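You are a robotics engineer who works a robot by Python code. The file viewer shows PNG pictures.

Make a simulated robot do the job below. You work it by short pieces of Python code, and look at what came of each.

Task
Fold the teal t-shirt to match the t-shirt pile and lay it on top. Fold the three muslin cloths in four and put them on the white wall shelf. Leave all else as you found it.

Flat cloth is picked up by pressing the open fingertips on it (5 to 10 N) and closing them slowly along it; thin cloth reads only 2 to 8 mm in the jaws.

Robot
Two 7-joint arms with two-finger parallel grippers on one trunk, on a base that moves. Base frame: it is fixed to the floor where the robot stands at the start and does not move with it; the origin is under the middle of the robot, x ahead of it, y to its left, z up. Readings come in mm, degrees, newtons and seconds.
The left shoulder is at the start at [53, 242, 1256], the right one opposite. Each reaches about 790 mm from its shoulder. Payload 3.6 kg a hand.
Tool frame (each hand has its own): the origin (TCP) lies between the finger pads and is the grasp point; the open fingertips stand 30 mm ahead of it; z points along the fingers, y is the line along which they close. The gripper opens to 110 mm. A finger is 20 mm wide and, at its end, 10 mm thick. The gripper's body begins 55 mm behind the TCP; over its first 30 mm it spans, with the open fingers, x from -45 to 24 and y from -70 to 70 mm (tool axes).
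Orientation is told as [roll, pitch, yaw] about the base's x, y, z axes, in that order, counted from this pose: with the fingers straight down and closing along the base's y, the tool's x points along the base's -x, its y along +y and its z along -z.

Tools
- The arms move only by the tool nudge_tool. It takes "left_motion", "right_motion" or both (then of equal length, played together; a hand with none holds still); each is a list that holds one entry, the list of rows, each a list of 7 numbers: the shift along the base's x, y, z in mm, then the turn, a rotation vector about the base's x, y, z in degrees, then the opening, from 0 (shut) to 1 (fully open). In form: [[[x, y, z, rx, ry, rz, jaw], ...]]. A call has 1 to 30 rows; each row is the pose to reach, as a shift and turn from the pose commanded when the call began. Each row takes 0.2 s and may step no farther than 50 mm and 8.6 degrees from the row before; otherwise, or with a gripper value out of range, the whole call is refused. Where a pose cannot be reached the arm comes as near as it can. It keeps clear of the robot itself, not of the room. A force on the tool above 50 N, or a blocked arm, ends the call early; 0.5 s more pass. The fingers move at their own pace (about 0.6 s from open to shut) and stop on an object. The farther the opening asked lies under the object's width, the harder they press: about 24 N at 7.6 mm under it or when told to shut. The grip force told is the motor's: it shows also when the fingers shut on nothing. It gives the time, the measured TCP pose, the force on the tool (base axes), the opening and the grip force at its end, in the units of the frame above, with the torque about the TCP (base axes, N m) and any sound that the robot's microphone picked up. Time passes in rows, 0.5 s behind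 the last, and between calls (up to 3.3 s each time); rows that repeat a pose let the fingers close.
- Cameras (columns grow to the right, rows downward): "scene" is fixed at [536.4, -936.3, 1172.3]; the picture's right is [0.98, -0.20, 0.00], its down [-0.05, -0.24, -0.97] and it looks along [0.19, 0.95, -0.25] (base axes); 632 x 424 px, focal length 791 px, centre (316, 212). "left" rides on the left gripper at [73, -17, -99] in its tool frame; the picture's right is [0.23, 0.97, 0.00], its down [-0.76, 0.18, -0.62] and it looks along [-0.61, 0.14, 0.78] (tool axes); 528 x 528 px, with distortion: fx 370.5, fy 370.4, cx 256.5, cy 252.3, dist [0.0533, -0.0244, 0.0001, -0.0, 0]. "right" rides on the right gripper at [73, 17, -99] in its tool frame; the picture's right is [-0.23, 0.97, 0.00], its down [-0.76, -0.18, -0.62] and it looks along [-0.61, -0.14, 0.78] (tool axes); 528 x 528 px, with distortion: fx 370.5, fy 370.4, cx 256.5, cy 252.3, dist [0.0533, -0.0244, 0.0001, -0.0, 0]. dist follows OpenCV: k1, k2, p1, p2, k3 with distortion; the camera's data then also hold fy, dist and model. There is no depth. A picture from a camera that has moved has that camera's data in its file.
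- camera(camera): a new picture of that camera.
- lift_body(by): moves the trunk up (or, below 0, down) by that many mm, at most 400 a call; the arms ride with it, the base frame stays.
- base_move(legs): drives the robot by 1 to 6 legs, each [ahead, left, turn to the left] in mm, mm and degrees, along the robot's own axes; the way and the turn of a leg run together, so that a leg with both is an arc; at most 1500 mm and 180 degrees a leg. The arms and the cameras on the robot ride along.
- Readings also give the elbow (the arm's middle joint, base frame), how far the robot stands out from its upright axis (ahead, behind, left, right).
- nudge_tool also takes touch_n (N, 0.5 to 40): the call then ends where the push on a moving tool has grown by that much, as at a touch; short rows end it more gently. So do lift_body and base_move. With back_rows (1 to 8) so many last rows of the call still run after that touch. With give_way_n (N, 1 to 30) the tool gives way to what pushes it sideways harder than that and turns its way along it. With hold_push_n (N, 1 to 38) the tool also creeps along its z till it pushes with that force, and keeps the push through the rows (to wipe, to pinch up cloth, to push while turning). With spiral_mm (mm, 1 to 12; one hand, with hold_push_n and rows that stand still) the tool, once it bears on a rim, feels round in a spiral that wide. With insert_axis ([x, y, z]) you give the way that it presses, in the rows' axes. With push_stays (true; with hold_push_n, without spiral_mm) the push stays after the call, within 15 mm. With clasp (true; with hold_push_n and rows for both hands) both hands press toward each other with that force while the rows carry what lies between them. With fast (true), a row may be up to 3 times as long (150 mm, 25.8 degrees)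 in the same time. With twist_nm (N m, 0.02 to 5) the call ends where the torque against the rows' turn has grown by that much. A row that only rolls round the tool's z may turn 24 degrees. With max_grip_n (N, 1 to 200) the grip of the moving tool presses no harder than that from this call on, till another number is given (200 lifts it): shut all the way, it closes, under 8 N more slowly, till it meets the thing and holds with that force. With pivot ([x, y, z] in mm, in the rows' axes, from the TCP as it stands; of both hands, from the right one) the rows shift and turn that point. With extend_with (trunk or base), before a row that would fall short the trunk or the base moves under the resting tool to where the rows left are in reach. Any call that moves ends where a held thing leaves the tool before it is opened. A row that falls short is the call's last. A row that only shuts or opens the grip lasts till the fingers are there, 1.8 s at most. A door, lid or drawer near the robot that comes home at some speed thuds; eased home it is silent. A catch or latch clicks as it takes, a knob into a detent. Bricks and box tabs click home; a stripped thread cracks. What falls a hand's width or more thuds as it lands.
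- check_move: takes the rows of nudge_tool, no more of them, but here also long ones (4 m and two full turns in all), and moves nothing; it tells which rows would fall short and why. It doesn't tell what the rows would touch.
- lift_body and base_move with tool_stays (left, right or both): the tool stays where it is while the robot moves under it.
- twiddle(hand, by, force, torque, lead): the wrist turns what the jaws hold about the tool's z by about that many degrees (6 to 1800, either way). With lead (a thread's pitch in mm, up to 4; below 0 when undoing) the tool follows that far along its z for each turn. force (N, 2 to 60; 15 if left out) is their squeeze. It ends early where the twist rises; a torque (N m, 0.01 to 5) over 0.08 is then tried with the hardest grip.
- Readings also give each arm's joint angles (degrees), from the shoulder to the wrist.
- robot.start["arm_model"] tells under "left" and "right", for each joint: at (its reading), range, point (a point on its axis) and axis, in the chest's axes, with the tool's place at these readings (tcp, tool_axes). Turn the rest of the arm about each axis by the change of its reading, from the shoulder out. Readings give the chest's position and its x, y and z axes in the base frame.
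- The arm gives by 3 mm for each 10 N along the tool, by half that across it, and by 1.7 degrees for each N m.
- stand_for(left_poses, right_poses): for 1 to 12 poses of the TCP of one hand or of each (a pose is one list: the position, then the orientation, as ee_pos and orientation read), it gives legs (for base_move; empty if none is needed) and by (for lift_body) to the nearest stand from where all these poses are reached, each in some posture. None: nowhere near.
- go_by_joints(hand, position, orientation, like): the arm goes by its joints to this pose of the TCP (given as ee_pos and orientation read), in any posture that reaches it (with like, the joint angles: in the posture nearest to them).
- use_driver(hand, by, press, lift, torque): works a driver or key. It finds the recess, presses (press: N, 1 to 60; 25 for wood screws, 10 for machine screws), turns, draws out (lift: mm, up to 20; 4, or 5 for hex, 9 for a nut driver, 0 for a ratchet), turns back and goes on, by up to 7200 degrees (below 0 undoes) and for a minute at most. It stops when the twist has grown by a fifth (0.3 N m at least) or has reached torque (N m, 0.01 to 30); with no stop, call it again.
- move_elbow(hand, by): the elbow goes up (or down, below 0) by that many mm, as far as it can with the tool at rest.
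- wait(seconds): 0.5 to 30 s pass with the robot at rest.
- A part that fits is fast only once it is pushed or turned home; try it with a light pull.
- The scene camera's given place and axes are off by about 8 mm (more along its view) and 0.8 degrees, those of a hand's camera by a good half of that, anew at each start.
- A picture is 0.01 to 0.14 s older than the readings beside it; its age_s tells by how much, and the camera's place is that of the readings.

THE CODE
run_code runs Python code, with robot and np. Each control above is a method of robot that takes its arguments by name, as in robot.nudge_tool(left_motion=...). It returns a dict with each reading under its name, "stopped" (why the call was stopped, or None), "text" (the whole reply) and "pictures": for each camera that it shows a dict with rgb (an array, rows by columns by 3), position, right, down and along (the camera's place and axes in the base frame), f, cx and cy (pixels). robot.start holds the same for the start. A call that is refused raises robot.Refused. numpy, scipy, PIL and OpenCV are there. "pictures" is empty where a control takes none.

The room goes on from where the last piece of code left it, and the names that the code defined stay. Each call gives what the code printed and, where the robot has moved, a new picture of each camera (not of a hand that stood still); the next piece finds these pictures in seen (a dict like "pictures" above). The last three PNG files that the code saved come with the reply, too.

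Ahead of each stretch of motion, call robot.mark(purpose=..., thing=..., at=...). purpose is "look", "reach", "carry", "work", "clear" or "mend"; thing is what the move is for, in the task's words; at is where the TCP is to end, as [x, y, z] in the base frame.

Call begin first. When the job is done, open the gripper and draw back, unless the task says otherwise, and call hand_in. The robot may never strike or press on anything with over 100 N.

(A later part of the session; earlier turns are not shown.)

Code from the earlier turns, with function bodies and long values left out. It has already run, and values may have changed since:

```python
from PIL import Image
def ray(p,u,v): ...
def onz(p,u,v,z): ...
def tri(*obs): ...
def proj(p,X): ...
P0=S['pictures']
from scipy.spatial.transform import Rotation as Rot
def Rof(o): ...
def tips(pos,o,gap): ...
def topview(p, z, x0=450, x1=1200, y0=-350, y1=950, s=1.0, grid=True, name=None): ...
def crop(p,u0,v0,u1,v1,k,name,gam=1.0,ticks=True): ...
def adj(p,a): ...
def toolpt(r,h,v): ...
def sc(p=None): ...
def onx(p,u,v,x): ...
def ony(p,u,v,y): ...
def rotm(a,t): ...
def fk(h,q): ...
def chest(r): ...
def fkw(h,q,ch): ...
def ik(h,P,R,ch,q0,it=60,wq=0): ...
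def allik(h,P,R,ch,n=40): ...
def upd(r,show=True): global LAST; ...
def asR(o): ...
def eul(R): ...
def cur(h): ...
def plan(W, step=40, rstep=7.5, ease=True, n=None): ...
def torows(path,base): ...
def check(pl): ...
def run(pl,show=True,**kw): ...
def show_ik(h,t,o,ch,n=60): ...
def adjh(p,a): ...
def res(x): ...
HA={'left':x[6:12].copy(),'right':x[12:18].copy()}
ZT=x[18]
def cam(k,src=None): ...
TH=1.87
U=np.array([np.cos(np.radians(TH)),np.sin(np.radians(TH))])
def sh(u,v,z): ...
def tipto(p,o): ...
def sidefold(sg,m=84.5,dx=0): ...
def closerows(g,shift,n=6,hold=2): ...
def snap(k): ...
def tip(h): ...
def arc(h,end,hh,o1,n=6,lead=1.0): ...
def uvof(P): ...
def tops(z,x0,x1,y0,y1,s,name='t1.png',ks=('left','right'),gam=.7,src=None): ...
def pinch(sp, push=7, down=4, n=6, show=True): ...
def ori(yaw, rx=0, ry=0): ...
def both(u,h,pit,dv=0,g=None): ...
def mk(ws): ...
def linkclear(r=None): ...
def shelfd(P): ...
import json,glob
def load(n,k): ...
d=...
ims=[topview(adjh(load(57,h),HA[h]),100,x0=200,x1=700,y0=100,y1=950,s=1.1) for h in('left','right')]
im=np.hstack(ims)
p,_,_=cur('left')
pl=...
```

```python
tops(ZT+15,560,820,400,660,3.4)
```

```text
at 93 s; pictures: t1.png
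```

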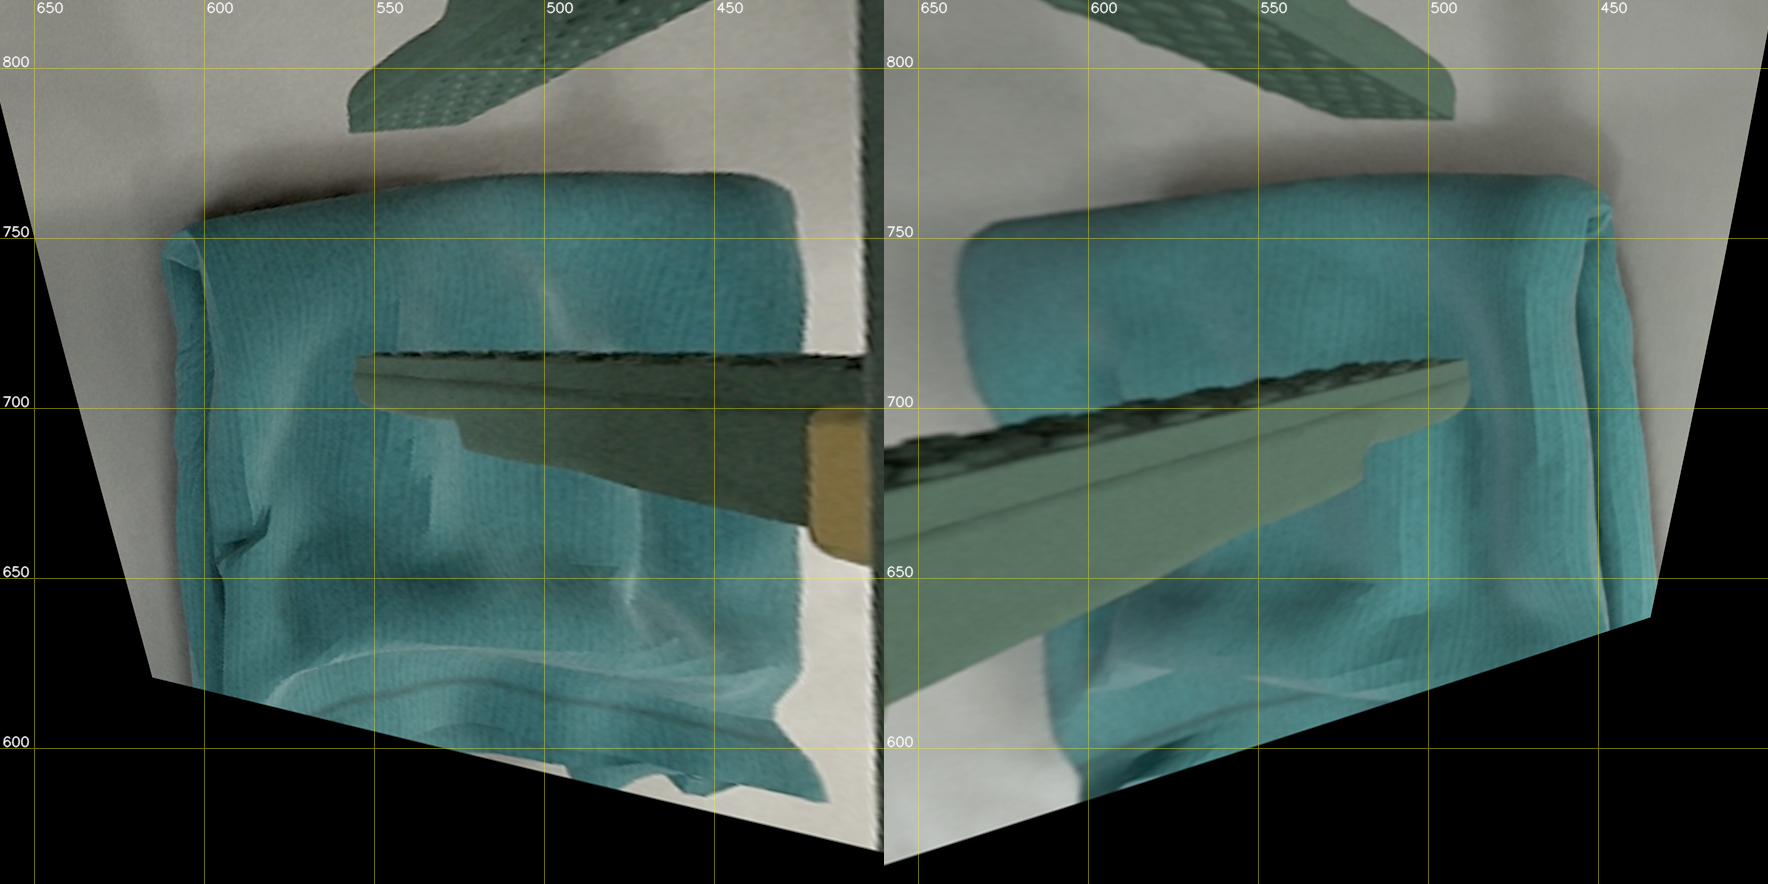

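```python
robot.mark(purpose='reach',thing='teal t-shirt, its fold',at=[740,593,800])
oL=ori(-86,-10);oR=ori(94,10)
pl=plan({'left':[(tipto([740,588,ZT+40],oL),oL,44),(tipto([740,588,ZT+17],oL),oL,44)],'right':[(tipto([751,468,ZT+40],oR),oR,44),(tipto([751,468,ZT+17],oR),oR,44)]},step=20)
if check(pl):
    r=run(pl,show=False)
    if not r['stopped']: r=pinch({'left':(-U*14,[0,0]),'right':(-U*14,[0,0])},down=5,push=6)
crop(snap('scene'),130,150,350,290,8,'c1.png',.8);
```

```text
5 rows: every row is in reach
press {'left': ([739.7, 592.5, 800.9], [0.3, -0.1, 4.2]), 'right': ([750.4, 463.3, 804.3], [0.0, -0.8, 5.9])}
t 97.2 stopped: None | base [100.4, 521.2, 0.3] chest [203.4, 521.5, 1056.4]
  left [726.5, 591.2, 800.9] [-0.7, -10.1, -85.9] F [1.5, -0.7, 5.8] gap 9.0 20.8 elb [526.0, 830.0, 1025.9] q [103.0, 17.0, -95.0, 69.0, 121.0, -89.0, -9.0]
  right [736.9, 463.3, 804.6] [-0.7, -9.9, 94.2] F [0.6, 1.0, 5.8] gap 9.0 20.5 elb [529.9, 229.1, 1008.0] q [99.0, 15.0, -87.0, 65.0, 118.0, -96.0, -16.0]
  >> ["left joints allow a turn about the tool's z of: [170.0, -210.0]", "right joints allow a turn about the tool's z of: [210.0, -160.0]"]
at 97 s; pictures: scene, right, left, c1.png
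```

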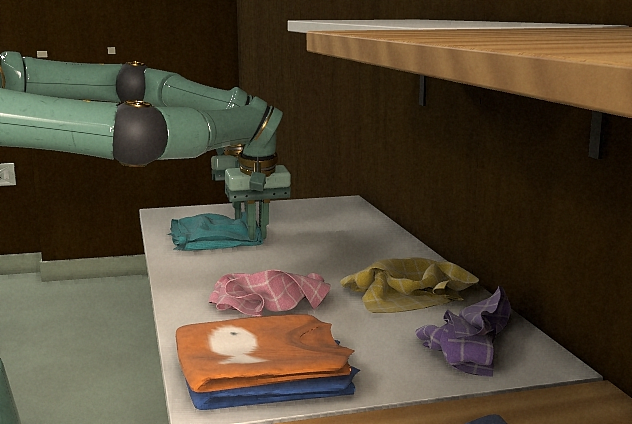

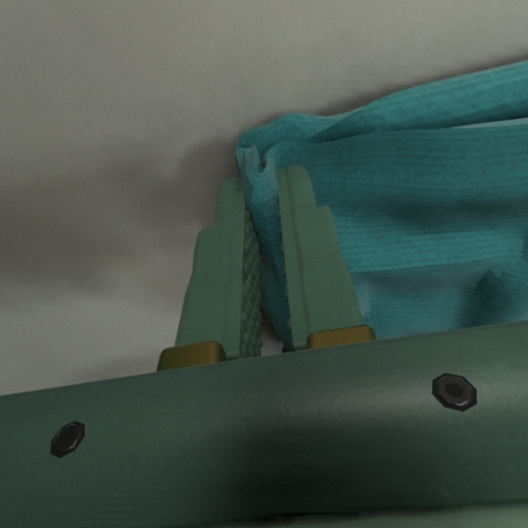

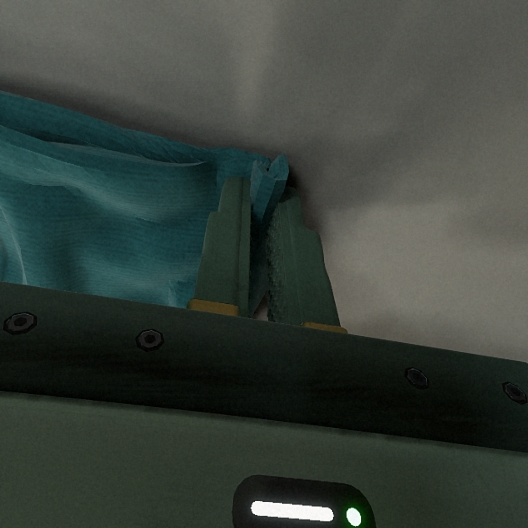

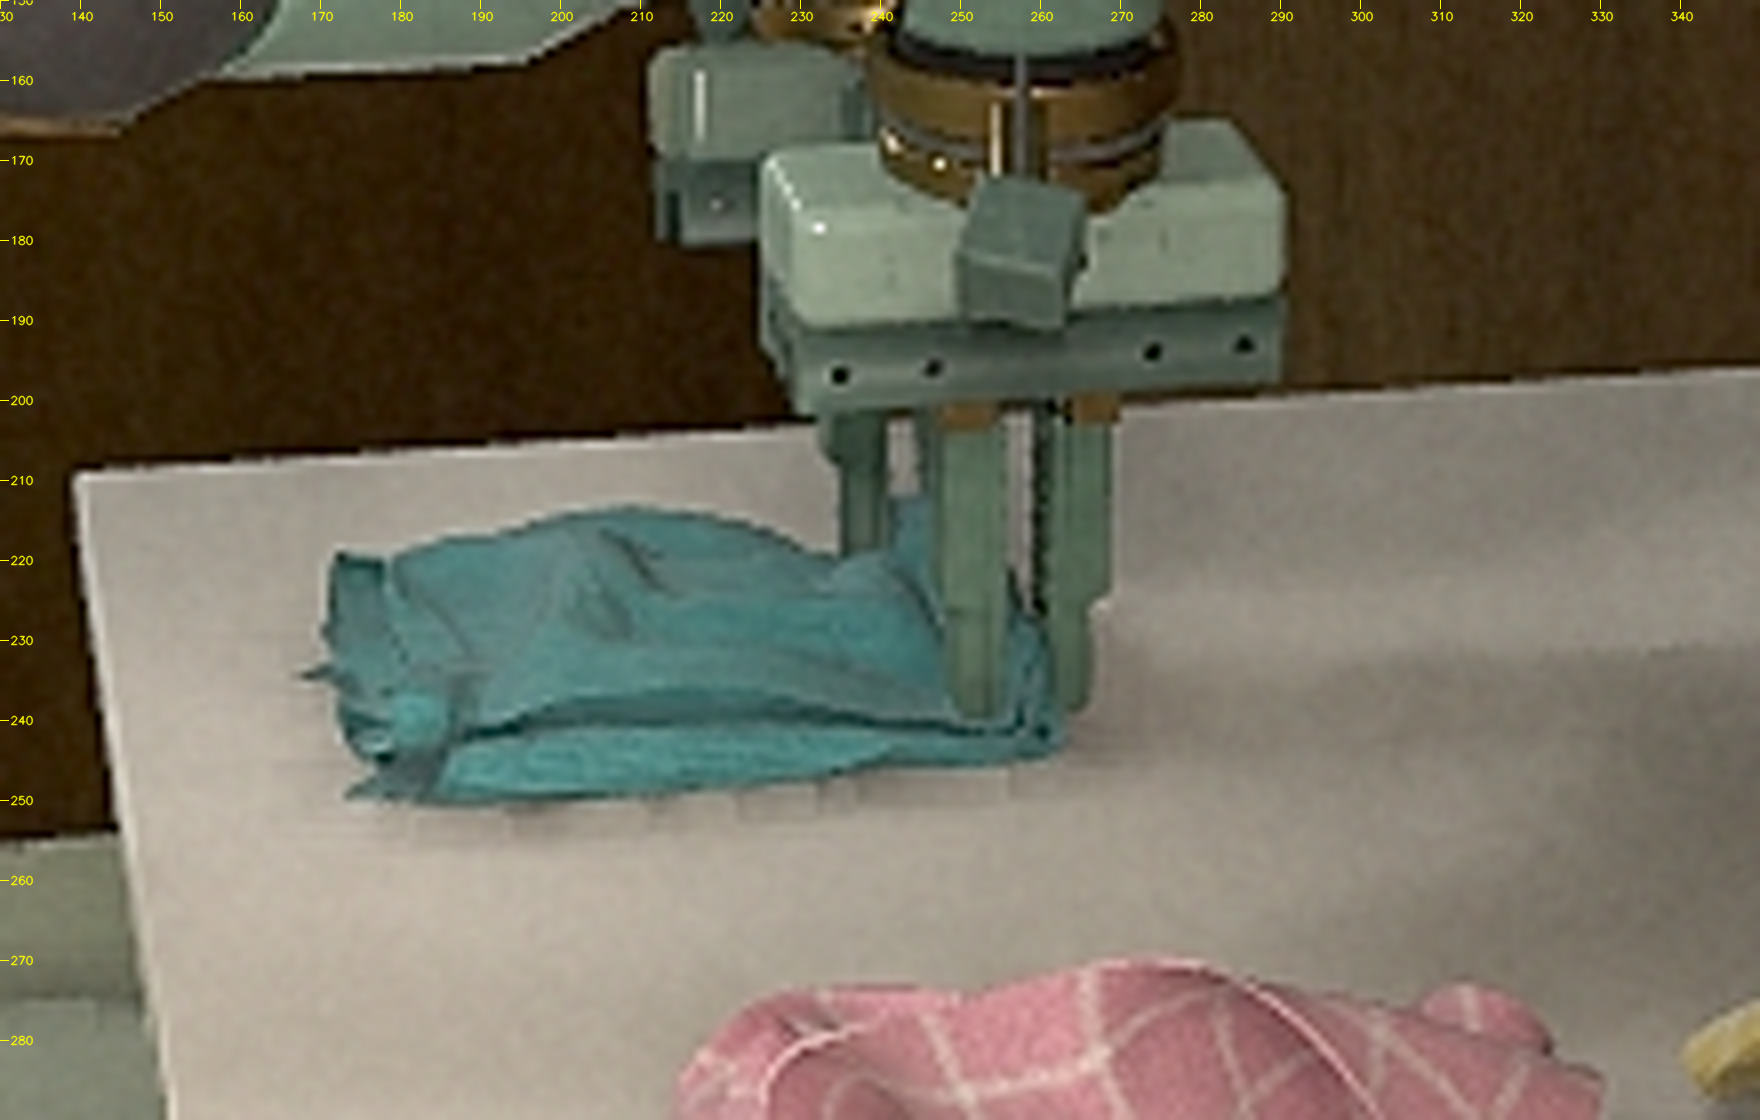

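```python
def pair(c,z,pit,half,th=3,g=None,lean=10):
    Rz=Rot.from_euler('z',th,degrees=True).as_matrix();a=Rz@ori(-90,-lean,pit);b=Rz@ori(90,lean,pit);d=Rz@[0,half,0];c=np.r_[c,z]
    return (tipto(c+d,a),a,g),(tipto(c-d,b),b,g)
half=np.linalg.norm((tip('left')-tip('right'))[:2])/2;c0=(tip('left')+tip('right'))[:2]/2;print(half,c0)
robot.mark(purpose='carry',thing='teal t-shirt, onto the pile',at=[590,-10,830])
W=mk([pair(c0+[-8,0],ZT+55,0,half,4.5),pair(c0+[-45,-2],ZT+130,-8,half,4),pair(c0+[-65,-3],ZT+190,-20,half+1,3),pair(c0+[-65,-3],ZT+240,-32,half+1,3)])
pl=plan(W,step=24)
if check(pl): r=run(pl)
crop(snap('scene'),130,90,350,290,6,'c1.png',.8);
```

```text
58.95684667154034 [731.69917434 527.19856471]
12 rows: every row is in reach
t 100.1 stopped: None | base [100.3, 521.2, 0.3] chest [204.5, 521.5, 1055.4]
  left [647.6, 588.7, 1025.6] [32.1, -8.4, -92.2] F [-0.3, -0.2, -0.2] gap 8.2 18.8 elb [479.1, 897.0, 1169.0] q [132.0, 30.0, -93.0, 113.0, 111.0, -94.0, 23.0]
  right [654.4, 457.7, 1024.5] [-32.6, -8.4, 98.4] F [-1.4, 0.1, -0.8] gap 8.5 19.4 elb [494.0, 142.1, 1129.0] q [122.0, 32.0, -83.0, 112.0, 109.0, -99.0, 17.0]
  >> ["left joints allow a turn about the tool's z of: [220.0, -170.0]", "right joints allow a turn about the tool's z of: [160.0, -200.0]"]
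at 100 s; pictures: scene, right, left, c1.png
```

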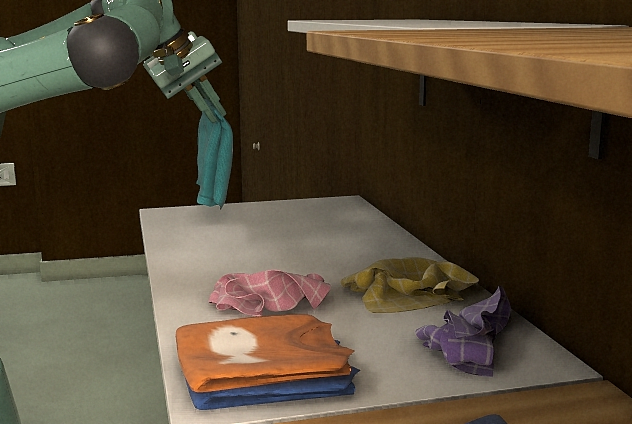

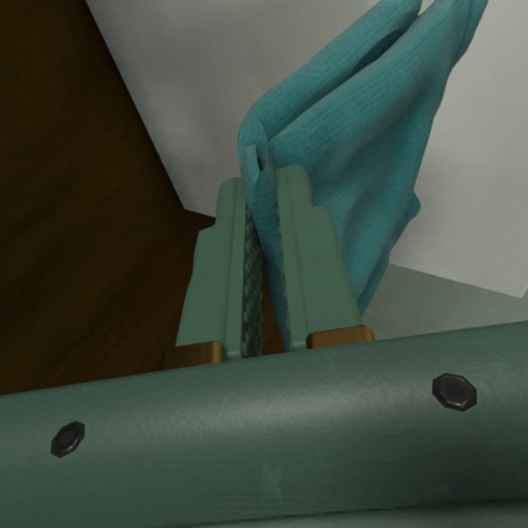

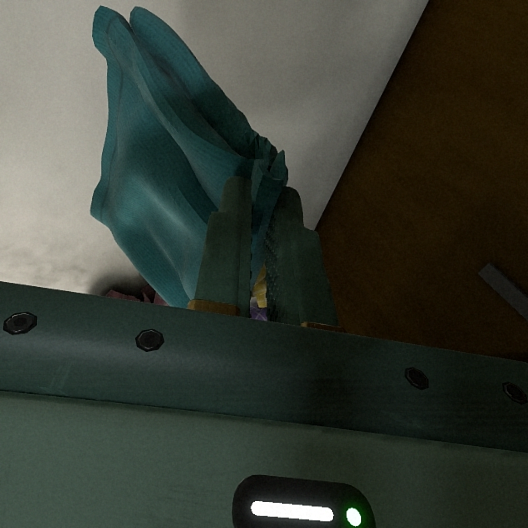

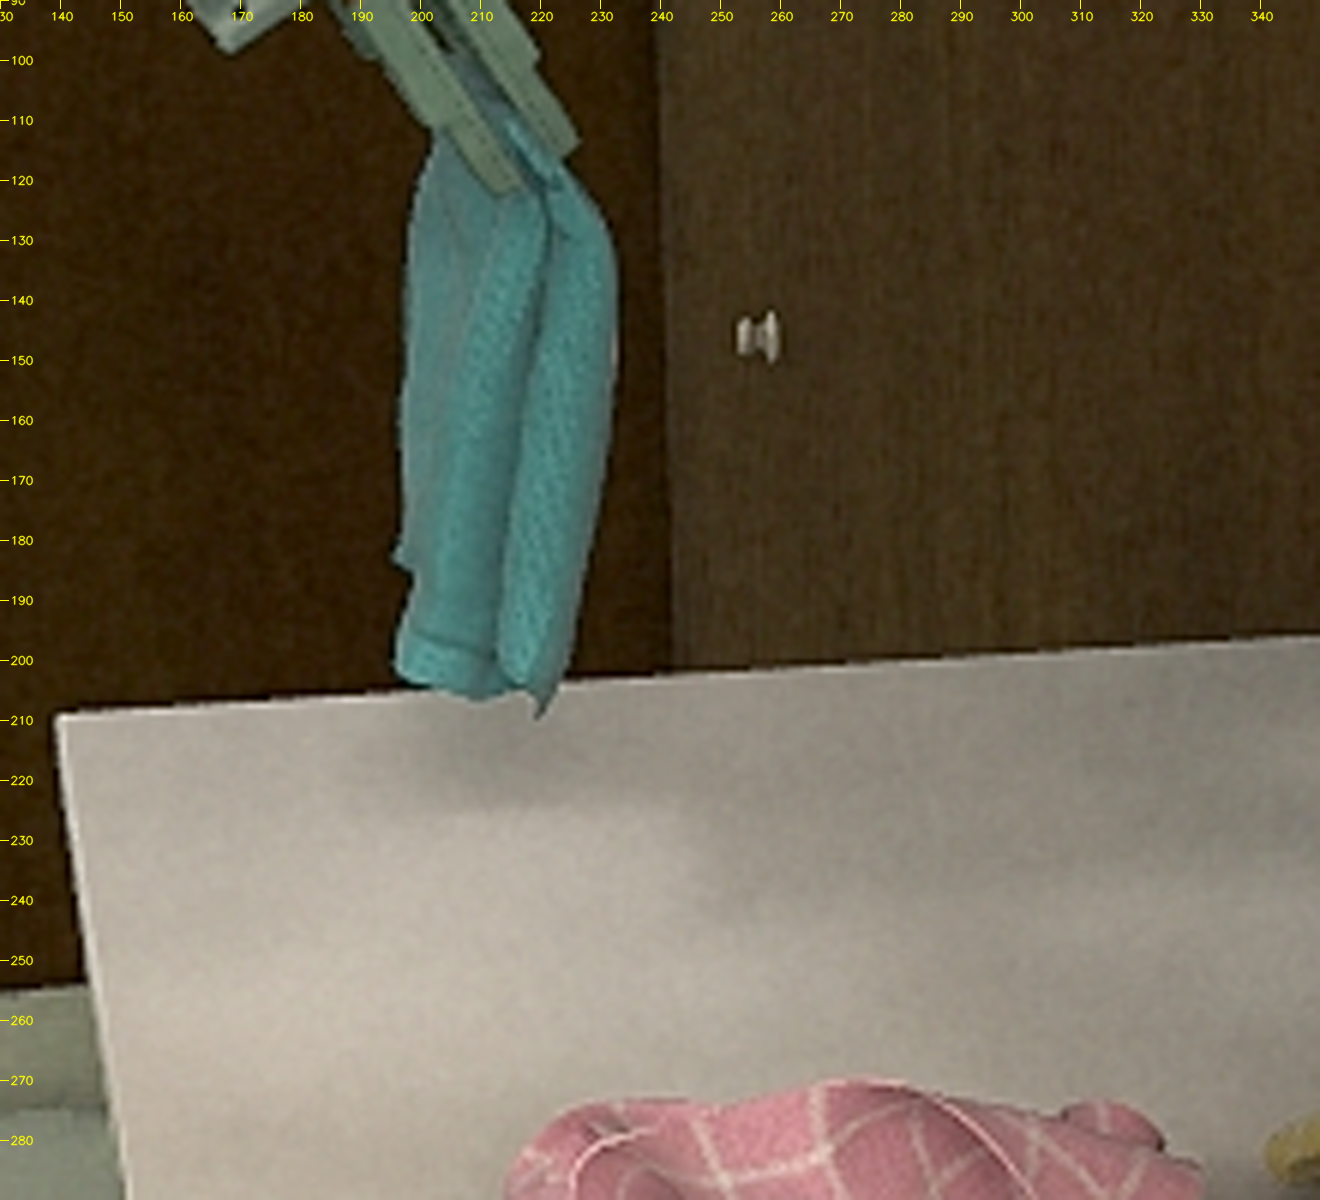

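```python
print(ony(cam('scene'),275,270,165).round(),ony(cam('scene'),220,209,475).round())
r=upd(robot.base_move(legs=[[-5,-580,0]]))
crop(snap('scene'),130,60,400,424,4,'c1.png',.8);
```

```text
[721. 165. 808.] [671. 475. 827.]
t 105.0 stopped: None | base [97.1, -65.2, 0.2] chest [201.8, -62.3, 1055.4]
  left [645.1, 5.7, 1024.8] [32.4, -8.5, -92.2] F [0.2, -0.3, -0.2] gap 8.2 19.3 elb [476.0, 314.0, 1168.0] q [132.0, 30.0, -93.0, 113.0, 110.0, -93.0, 23.0]
  right [651.9, -125.2, 1024.6] [-32.5, -8.4, 98.5] F [-1.7, 0.1, -0.7] gap 8.5 19.3 elb [491.7, -441.0, 1128.9] q [122.0, 32.0, -83.0, 112.0, 110.0, -99.0, 17.0]
at 105 s; pictures: scene, right, left, c1.png
```

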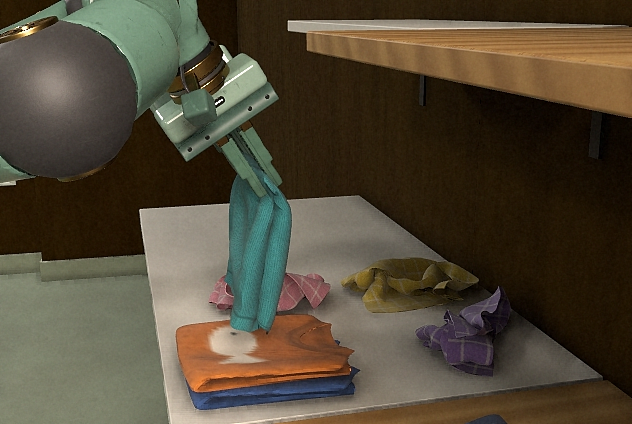

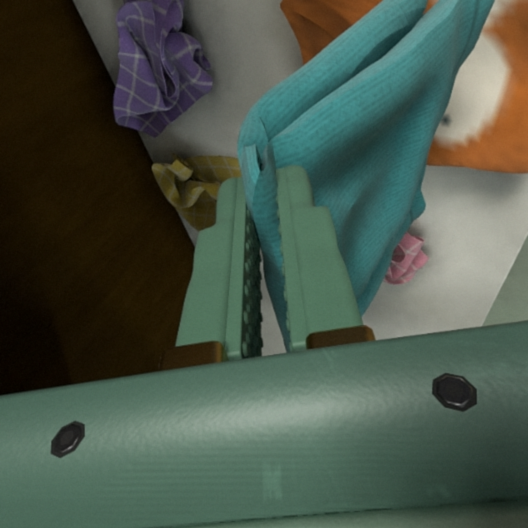

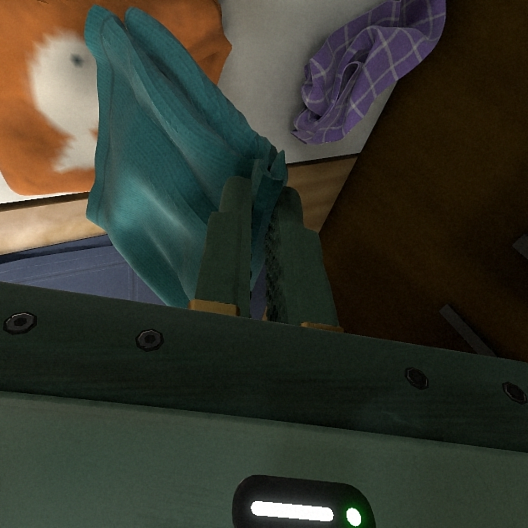

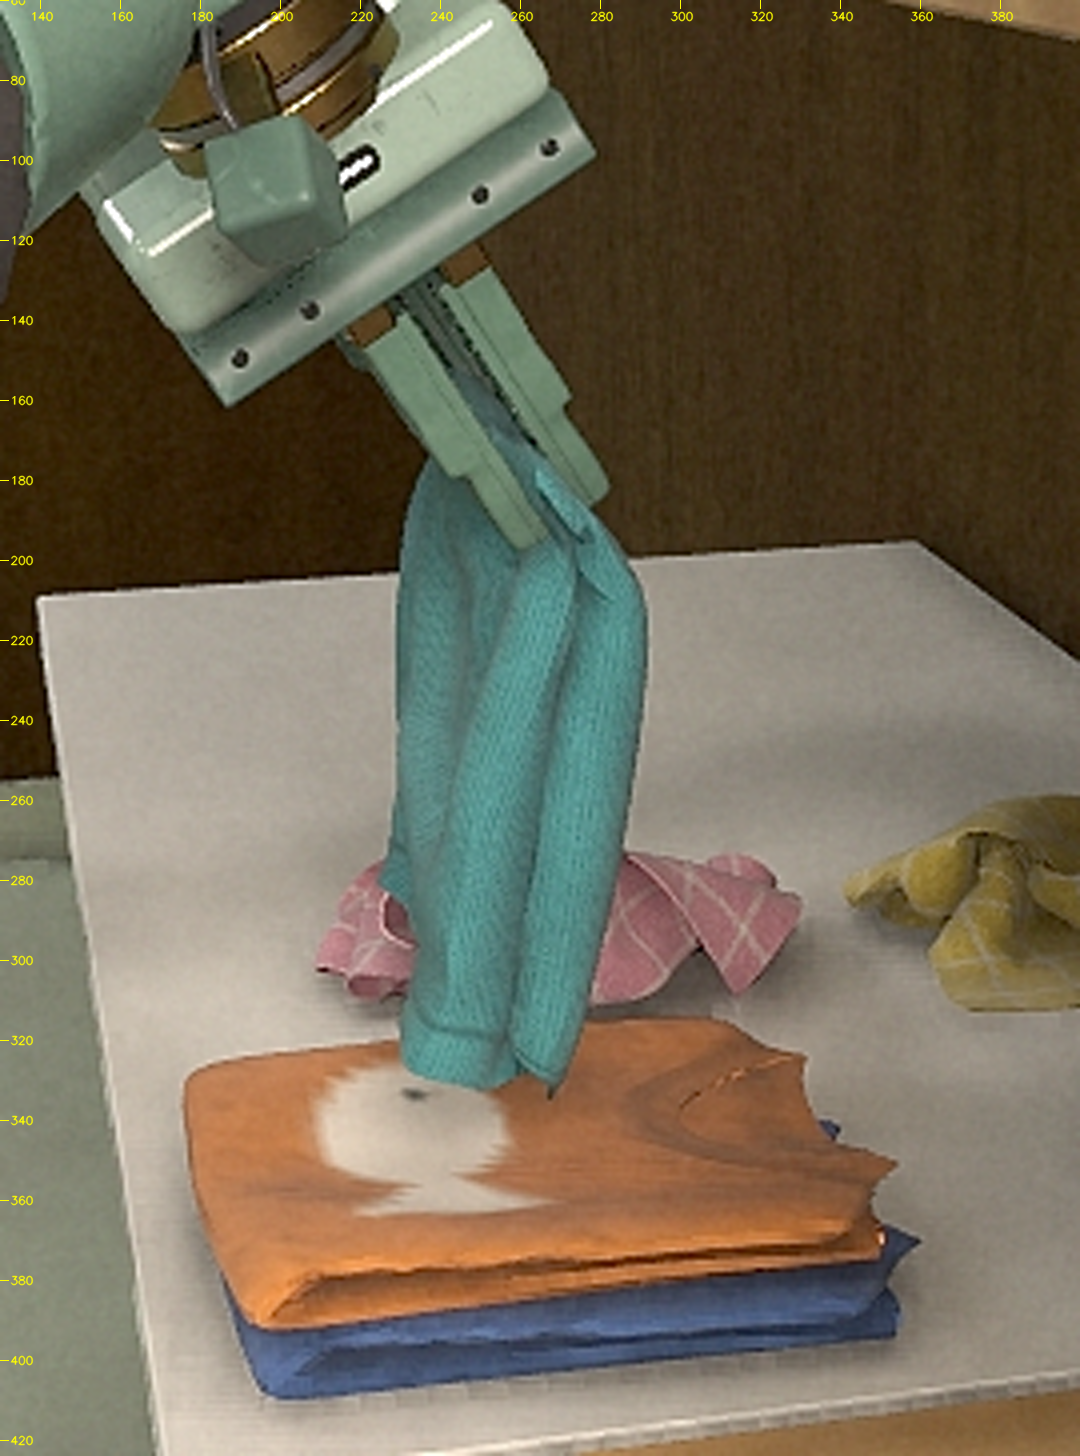

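```python
W=mk([pair([712,-66],994,-47,half+1,2.5),pair([760,-71],982,-56,half+1,2)])
pl=plan(W,step=20,rstep=5)
if check(pl): r=run(pl)
s_=snap('scene');crop(s_,200,100,420,424,4.5,'c1.png',.8);
```

```text
7 rows: every row is in reach
t 107.7 stopped: None | base [97.1, -64.8, 0.2] chest [201.6, -62.4, 1055.4]
  left [732.9, -6.9, 998.3] [56.5, -5.5, -96.2] F [-0.2, 0.4, -0.3] gap 8.0 19.0 elb [501.1, 300.2, 1115.1] q [120.0, 28.0, -96.0, 110.0, 70.0, -86.0, 24.0]
  right [737.2, -137.4, 997.8] [-56.5, -5.5, 100.6] F [-1.7, -0.7, -0.5] gap 8.5 19.2 elb [497.9, -451.0, 1066.0] q [109.0, 34.0, -83.0, 112.0, 68.0, -87.0, 12.0]
  >> ["left joints allow a turn about the tool's z of: [220.0, -210.0]", "right joints allow a turn about the tool's z of: [220.0, -210.0]"]
at 108 s; pictures: scene, right, left, c1.png
```

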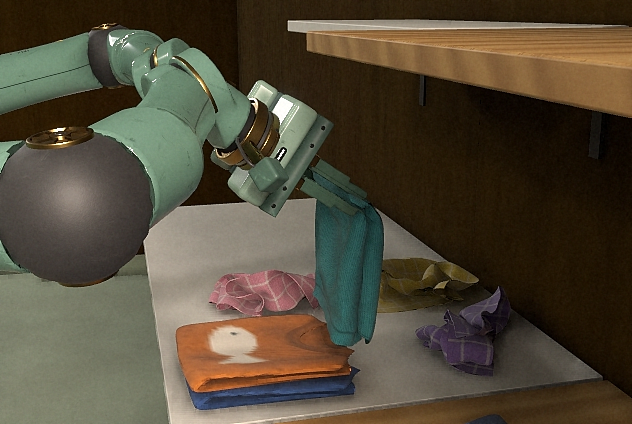

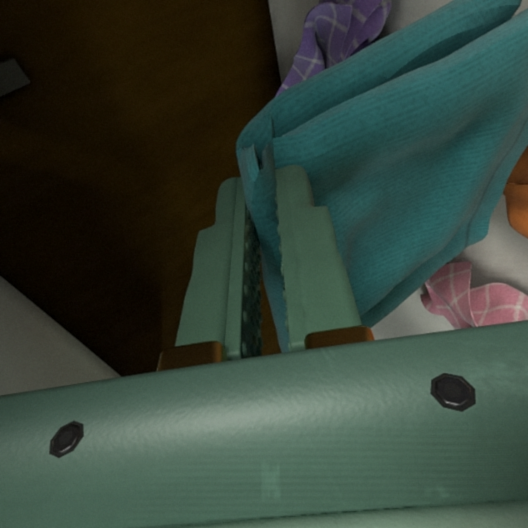

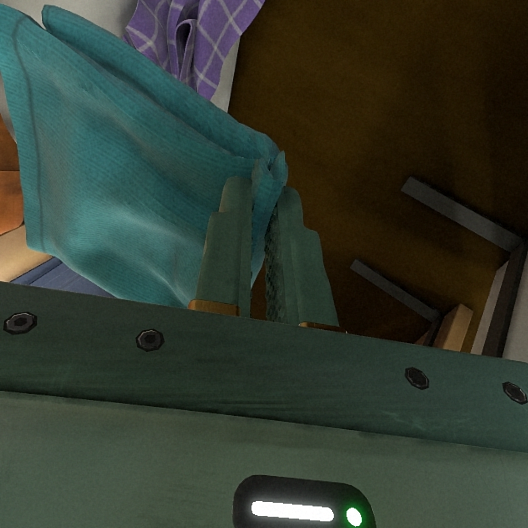

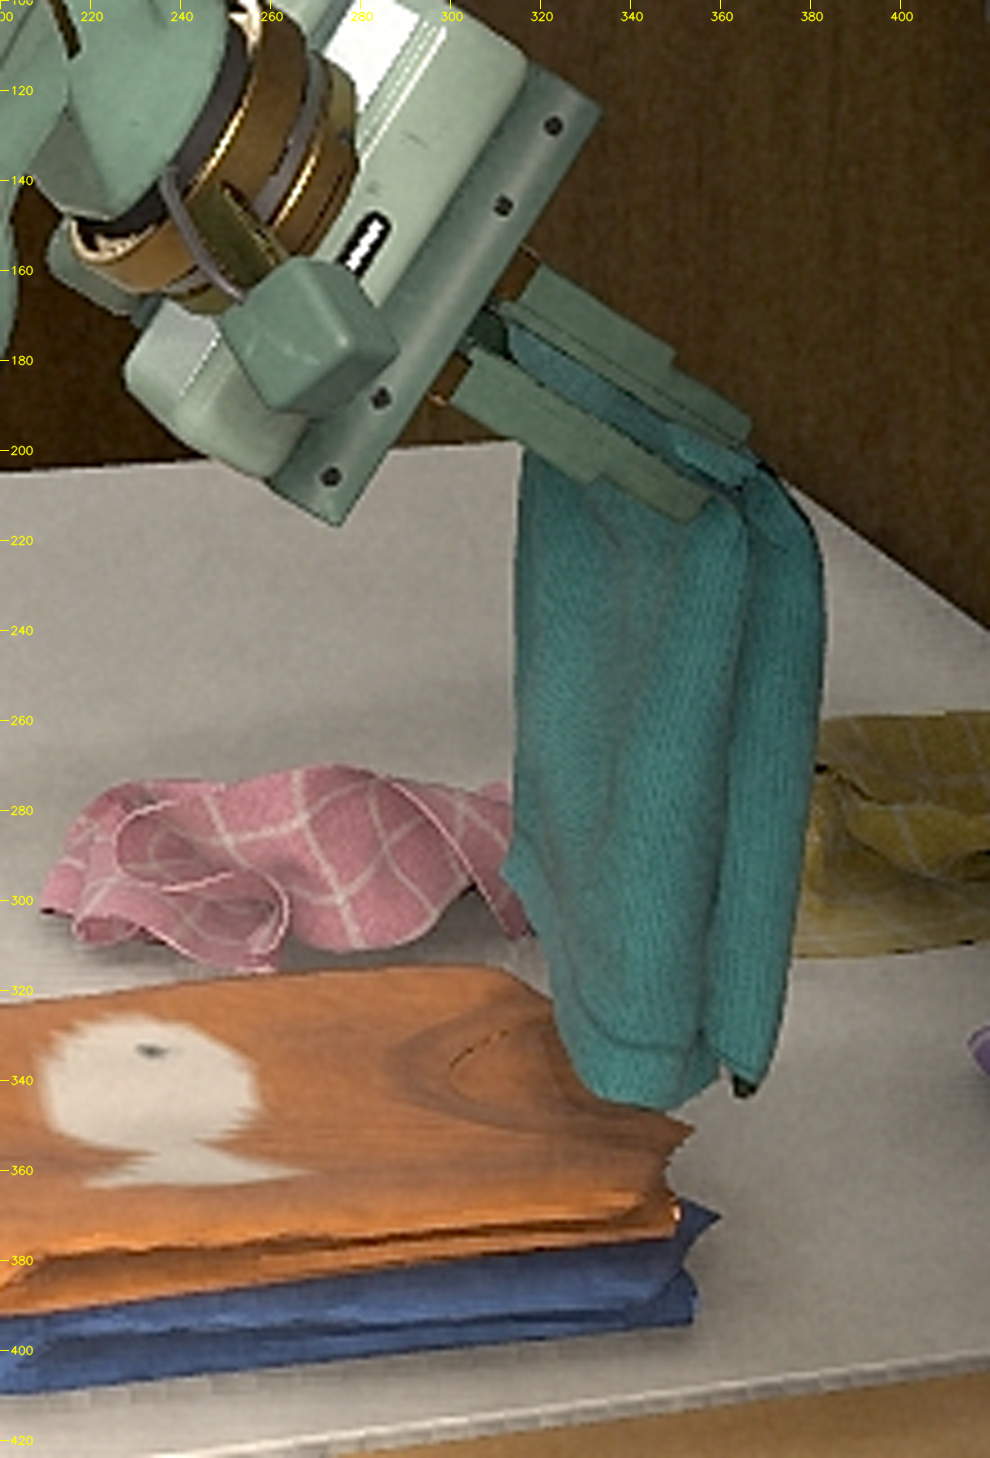

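```python
W=mk([pair([764,-71],964,-56,half+1,2),pair([742,-71],950,-56,half+1,2),pair([700,-72],922,-58,half+1,2),pair([655,-73],884,-61,half+1,2),pair([612,-74],846,-65,half+1,2),pair([588,-75],824,-68,half+1,2)])
pl=plan(W,step=15,rstep=4)
if check(pl): r=run(pl)
s_=snap('scene');crop(s_,130,250,400,424,7,'c1.png',.8);
```

```text
19 rows: every row is in reach
t 115.2 stopped: None | base [97.1, -64.8, 0.2] chest [201.3, -62.4, 1056.2]
  left [559.0, -10.5, 834.9] [68.4, -3.9, -97.3] F [-0.5, 0.8, 0.2] gap 8.0 18.1 elb [506.9, 270.0, 970.2] q [93.0, 21.0, -115.0, 137.0, 46.0, -135.0, 73.0]
  right [564.0, -140.5, 835.6] [-68.0, -3.9, 101.0] F [-1.0, -1.0, -0.1] gap 8.2 18.5 elb [465.1, -458.1, 929.0] q [82.0, 35.0, -104.0, 141.0, 27.0, -118.0, 48.0]
  >> ["left joints allow a turn about the tool's z of: [290.0, -210.0]", "right joints allow a turn about the tool's z of: [230.0, -280.0]"]
at 115 s; pictures: scene, right, left, c1.png
```

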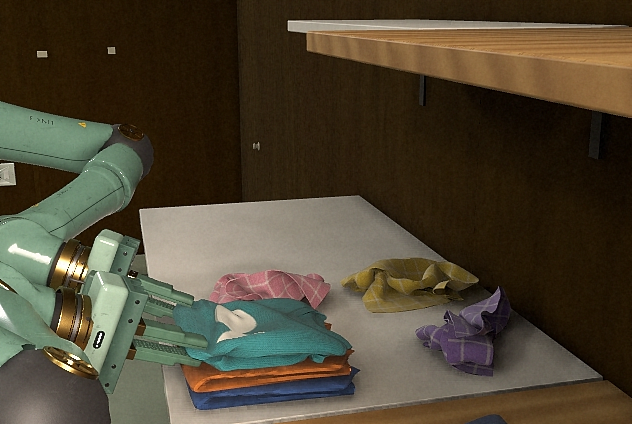

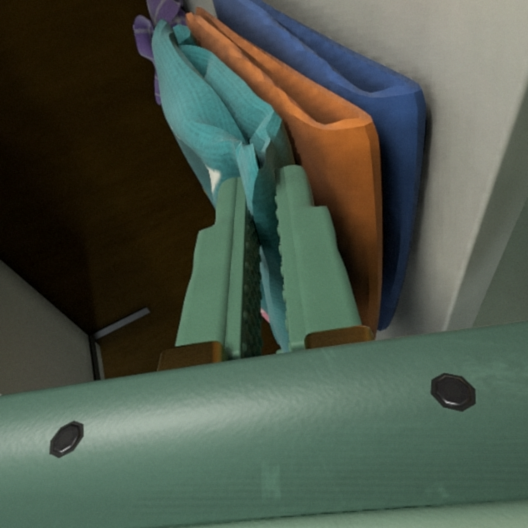

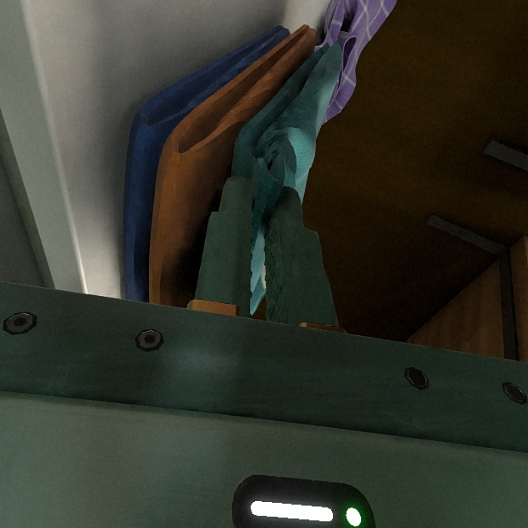

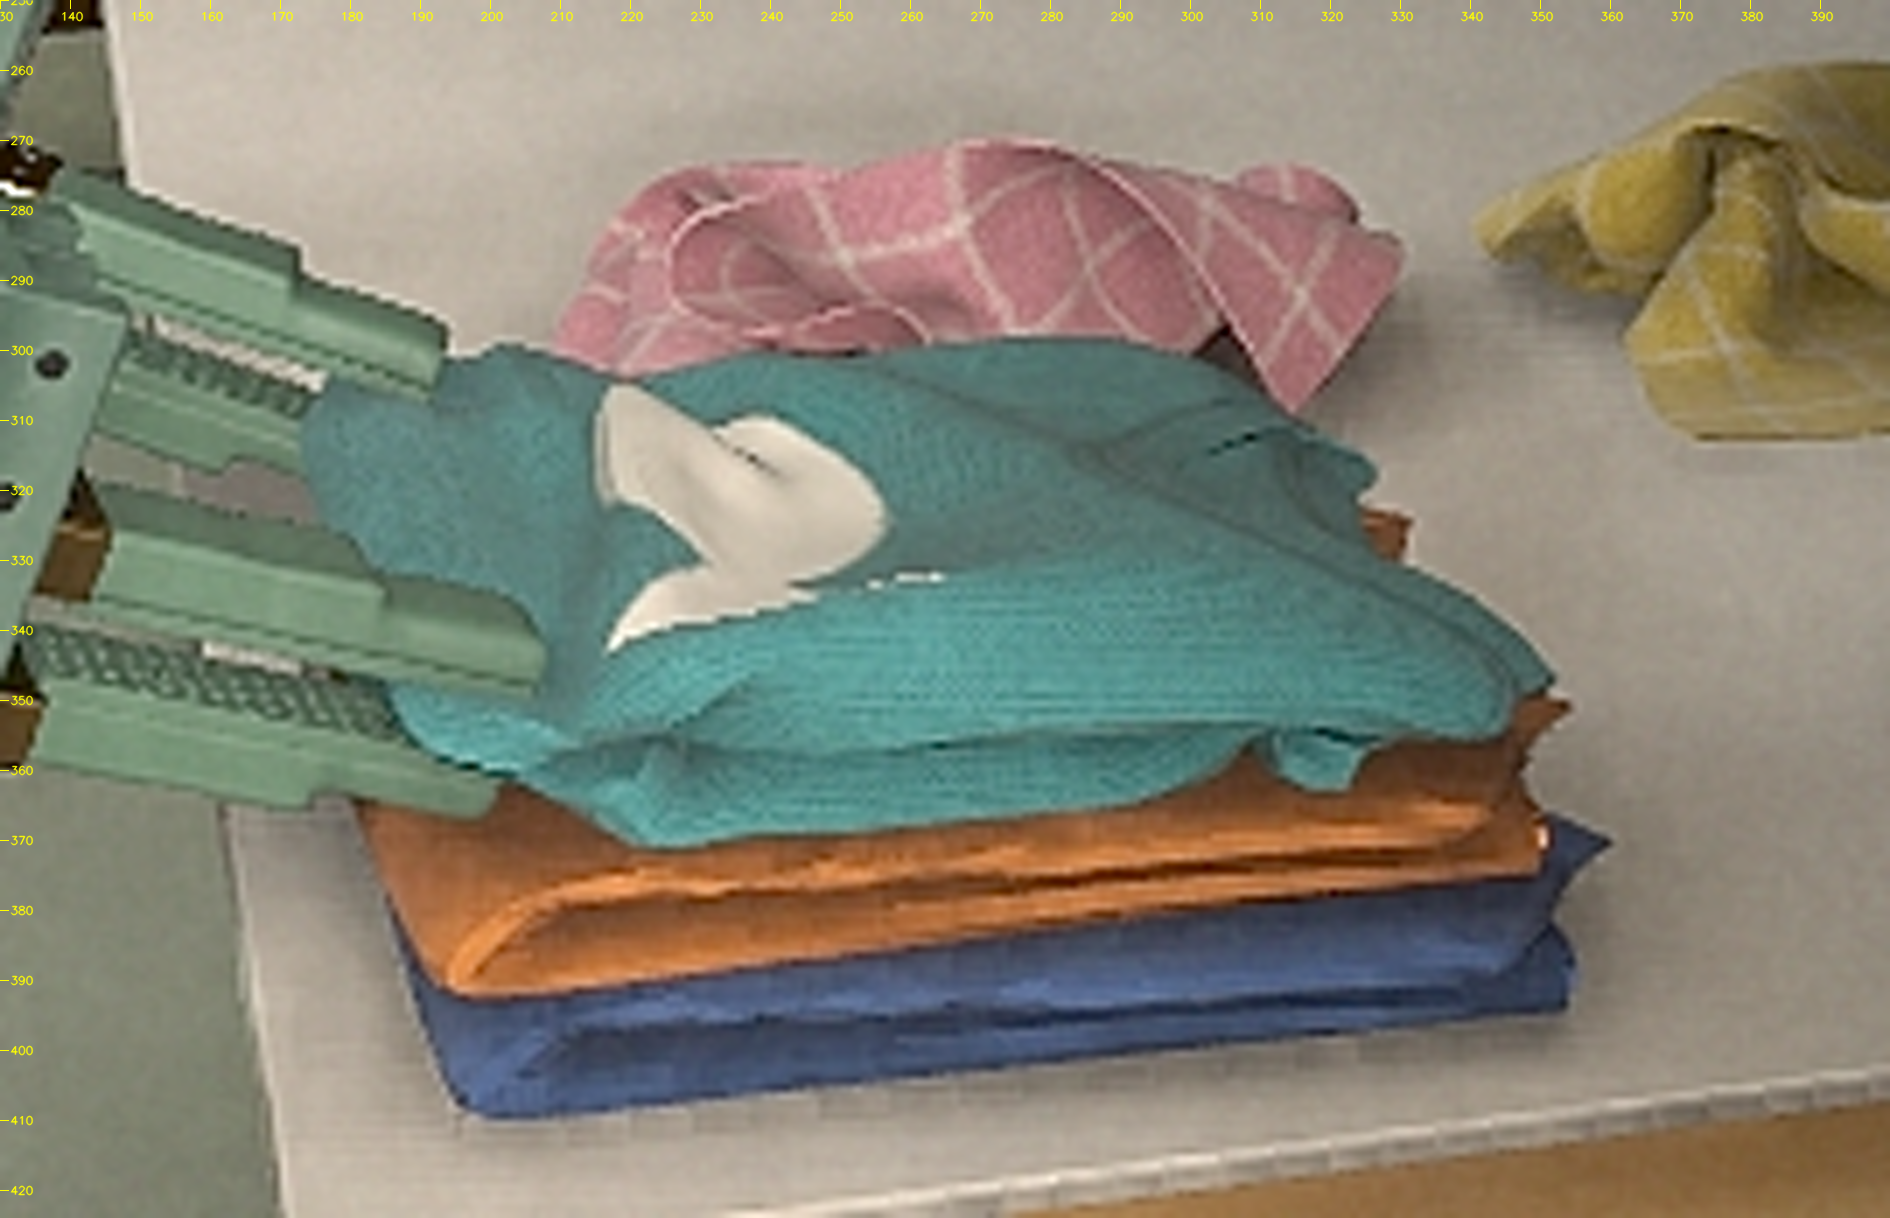

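```python
pa=plan(mk([pair([581,-75],823,-68,half+2,2)]),n=2,ease=False)
r=run(pa,show=False)
robot.mark(purpose='clear',thing='teal t-shirt',at=[540,0,900])
w=[pair([581,-75],826,-68,half+2,2,g=28),pair([556,-75],822,-64,half+2,2,g=28),pair([536,-75],824,-56,half+4,2,g=28),pair([540,-73],870,-35,half+10,2,g=28)]
pa=plan(mk(w[:1]),n=3,ease=False);pb=plan(mk(w),step=16,rstep=6)
pl={h:pa[h]+pb[h][1:] for h in pa}
if check(pl): r=run(pl)
s_=snap('scene');crop(s_,130,250,400,424,7,'c1.png',.8);
```

```text
11 rows: left hand would fall short: row 5, 6, 7, 8, 9, 10, 11 (row 5: the arm would meet the robot's body; short by 8.0 mm and 1.0 degrees; another posture of the arm reaches the last pose; with extend_with the robot looks for a place from which the rows are in reach)
right hand would fall short: row 4, 5, 6, 7, 8, 9, 10, 11 (row 4: joint 4 at its end (1 is at the shoulder); short by 3.0 mm and 1.0 degrees; the last pose is in reach with the trunk moved by 50.0 mm; with extend_with the robot looks for a place from which the rows are in reach)
at 118 s; pictures: scene, right, left, c1.png
```

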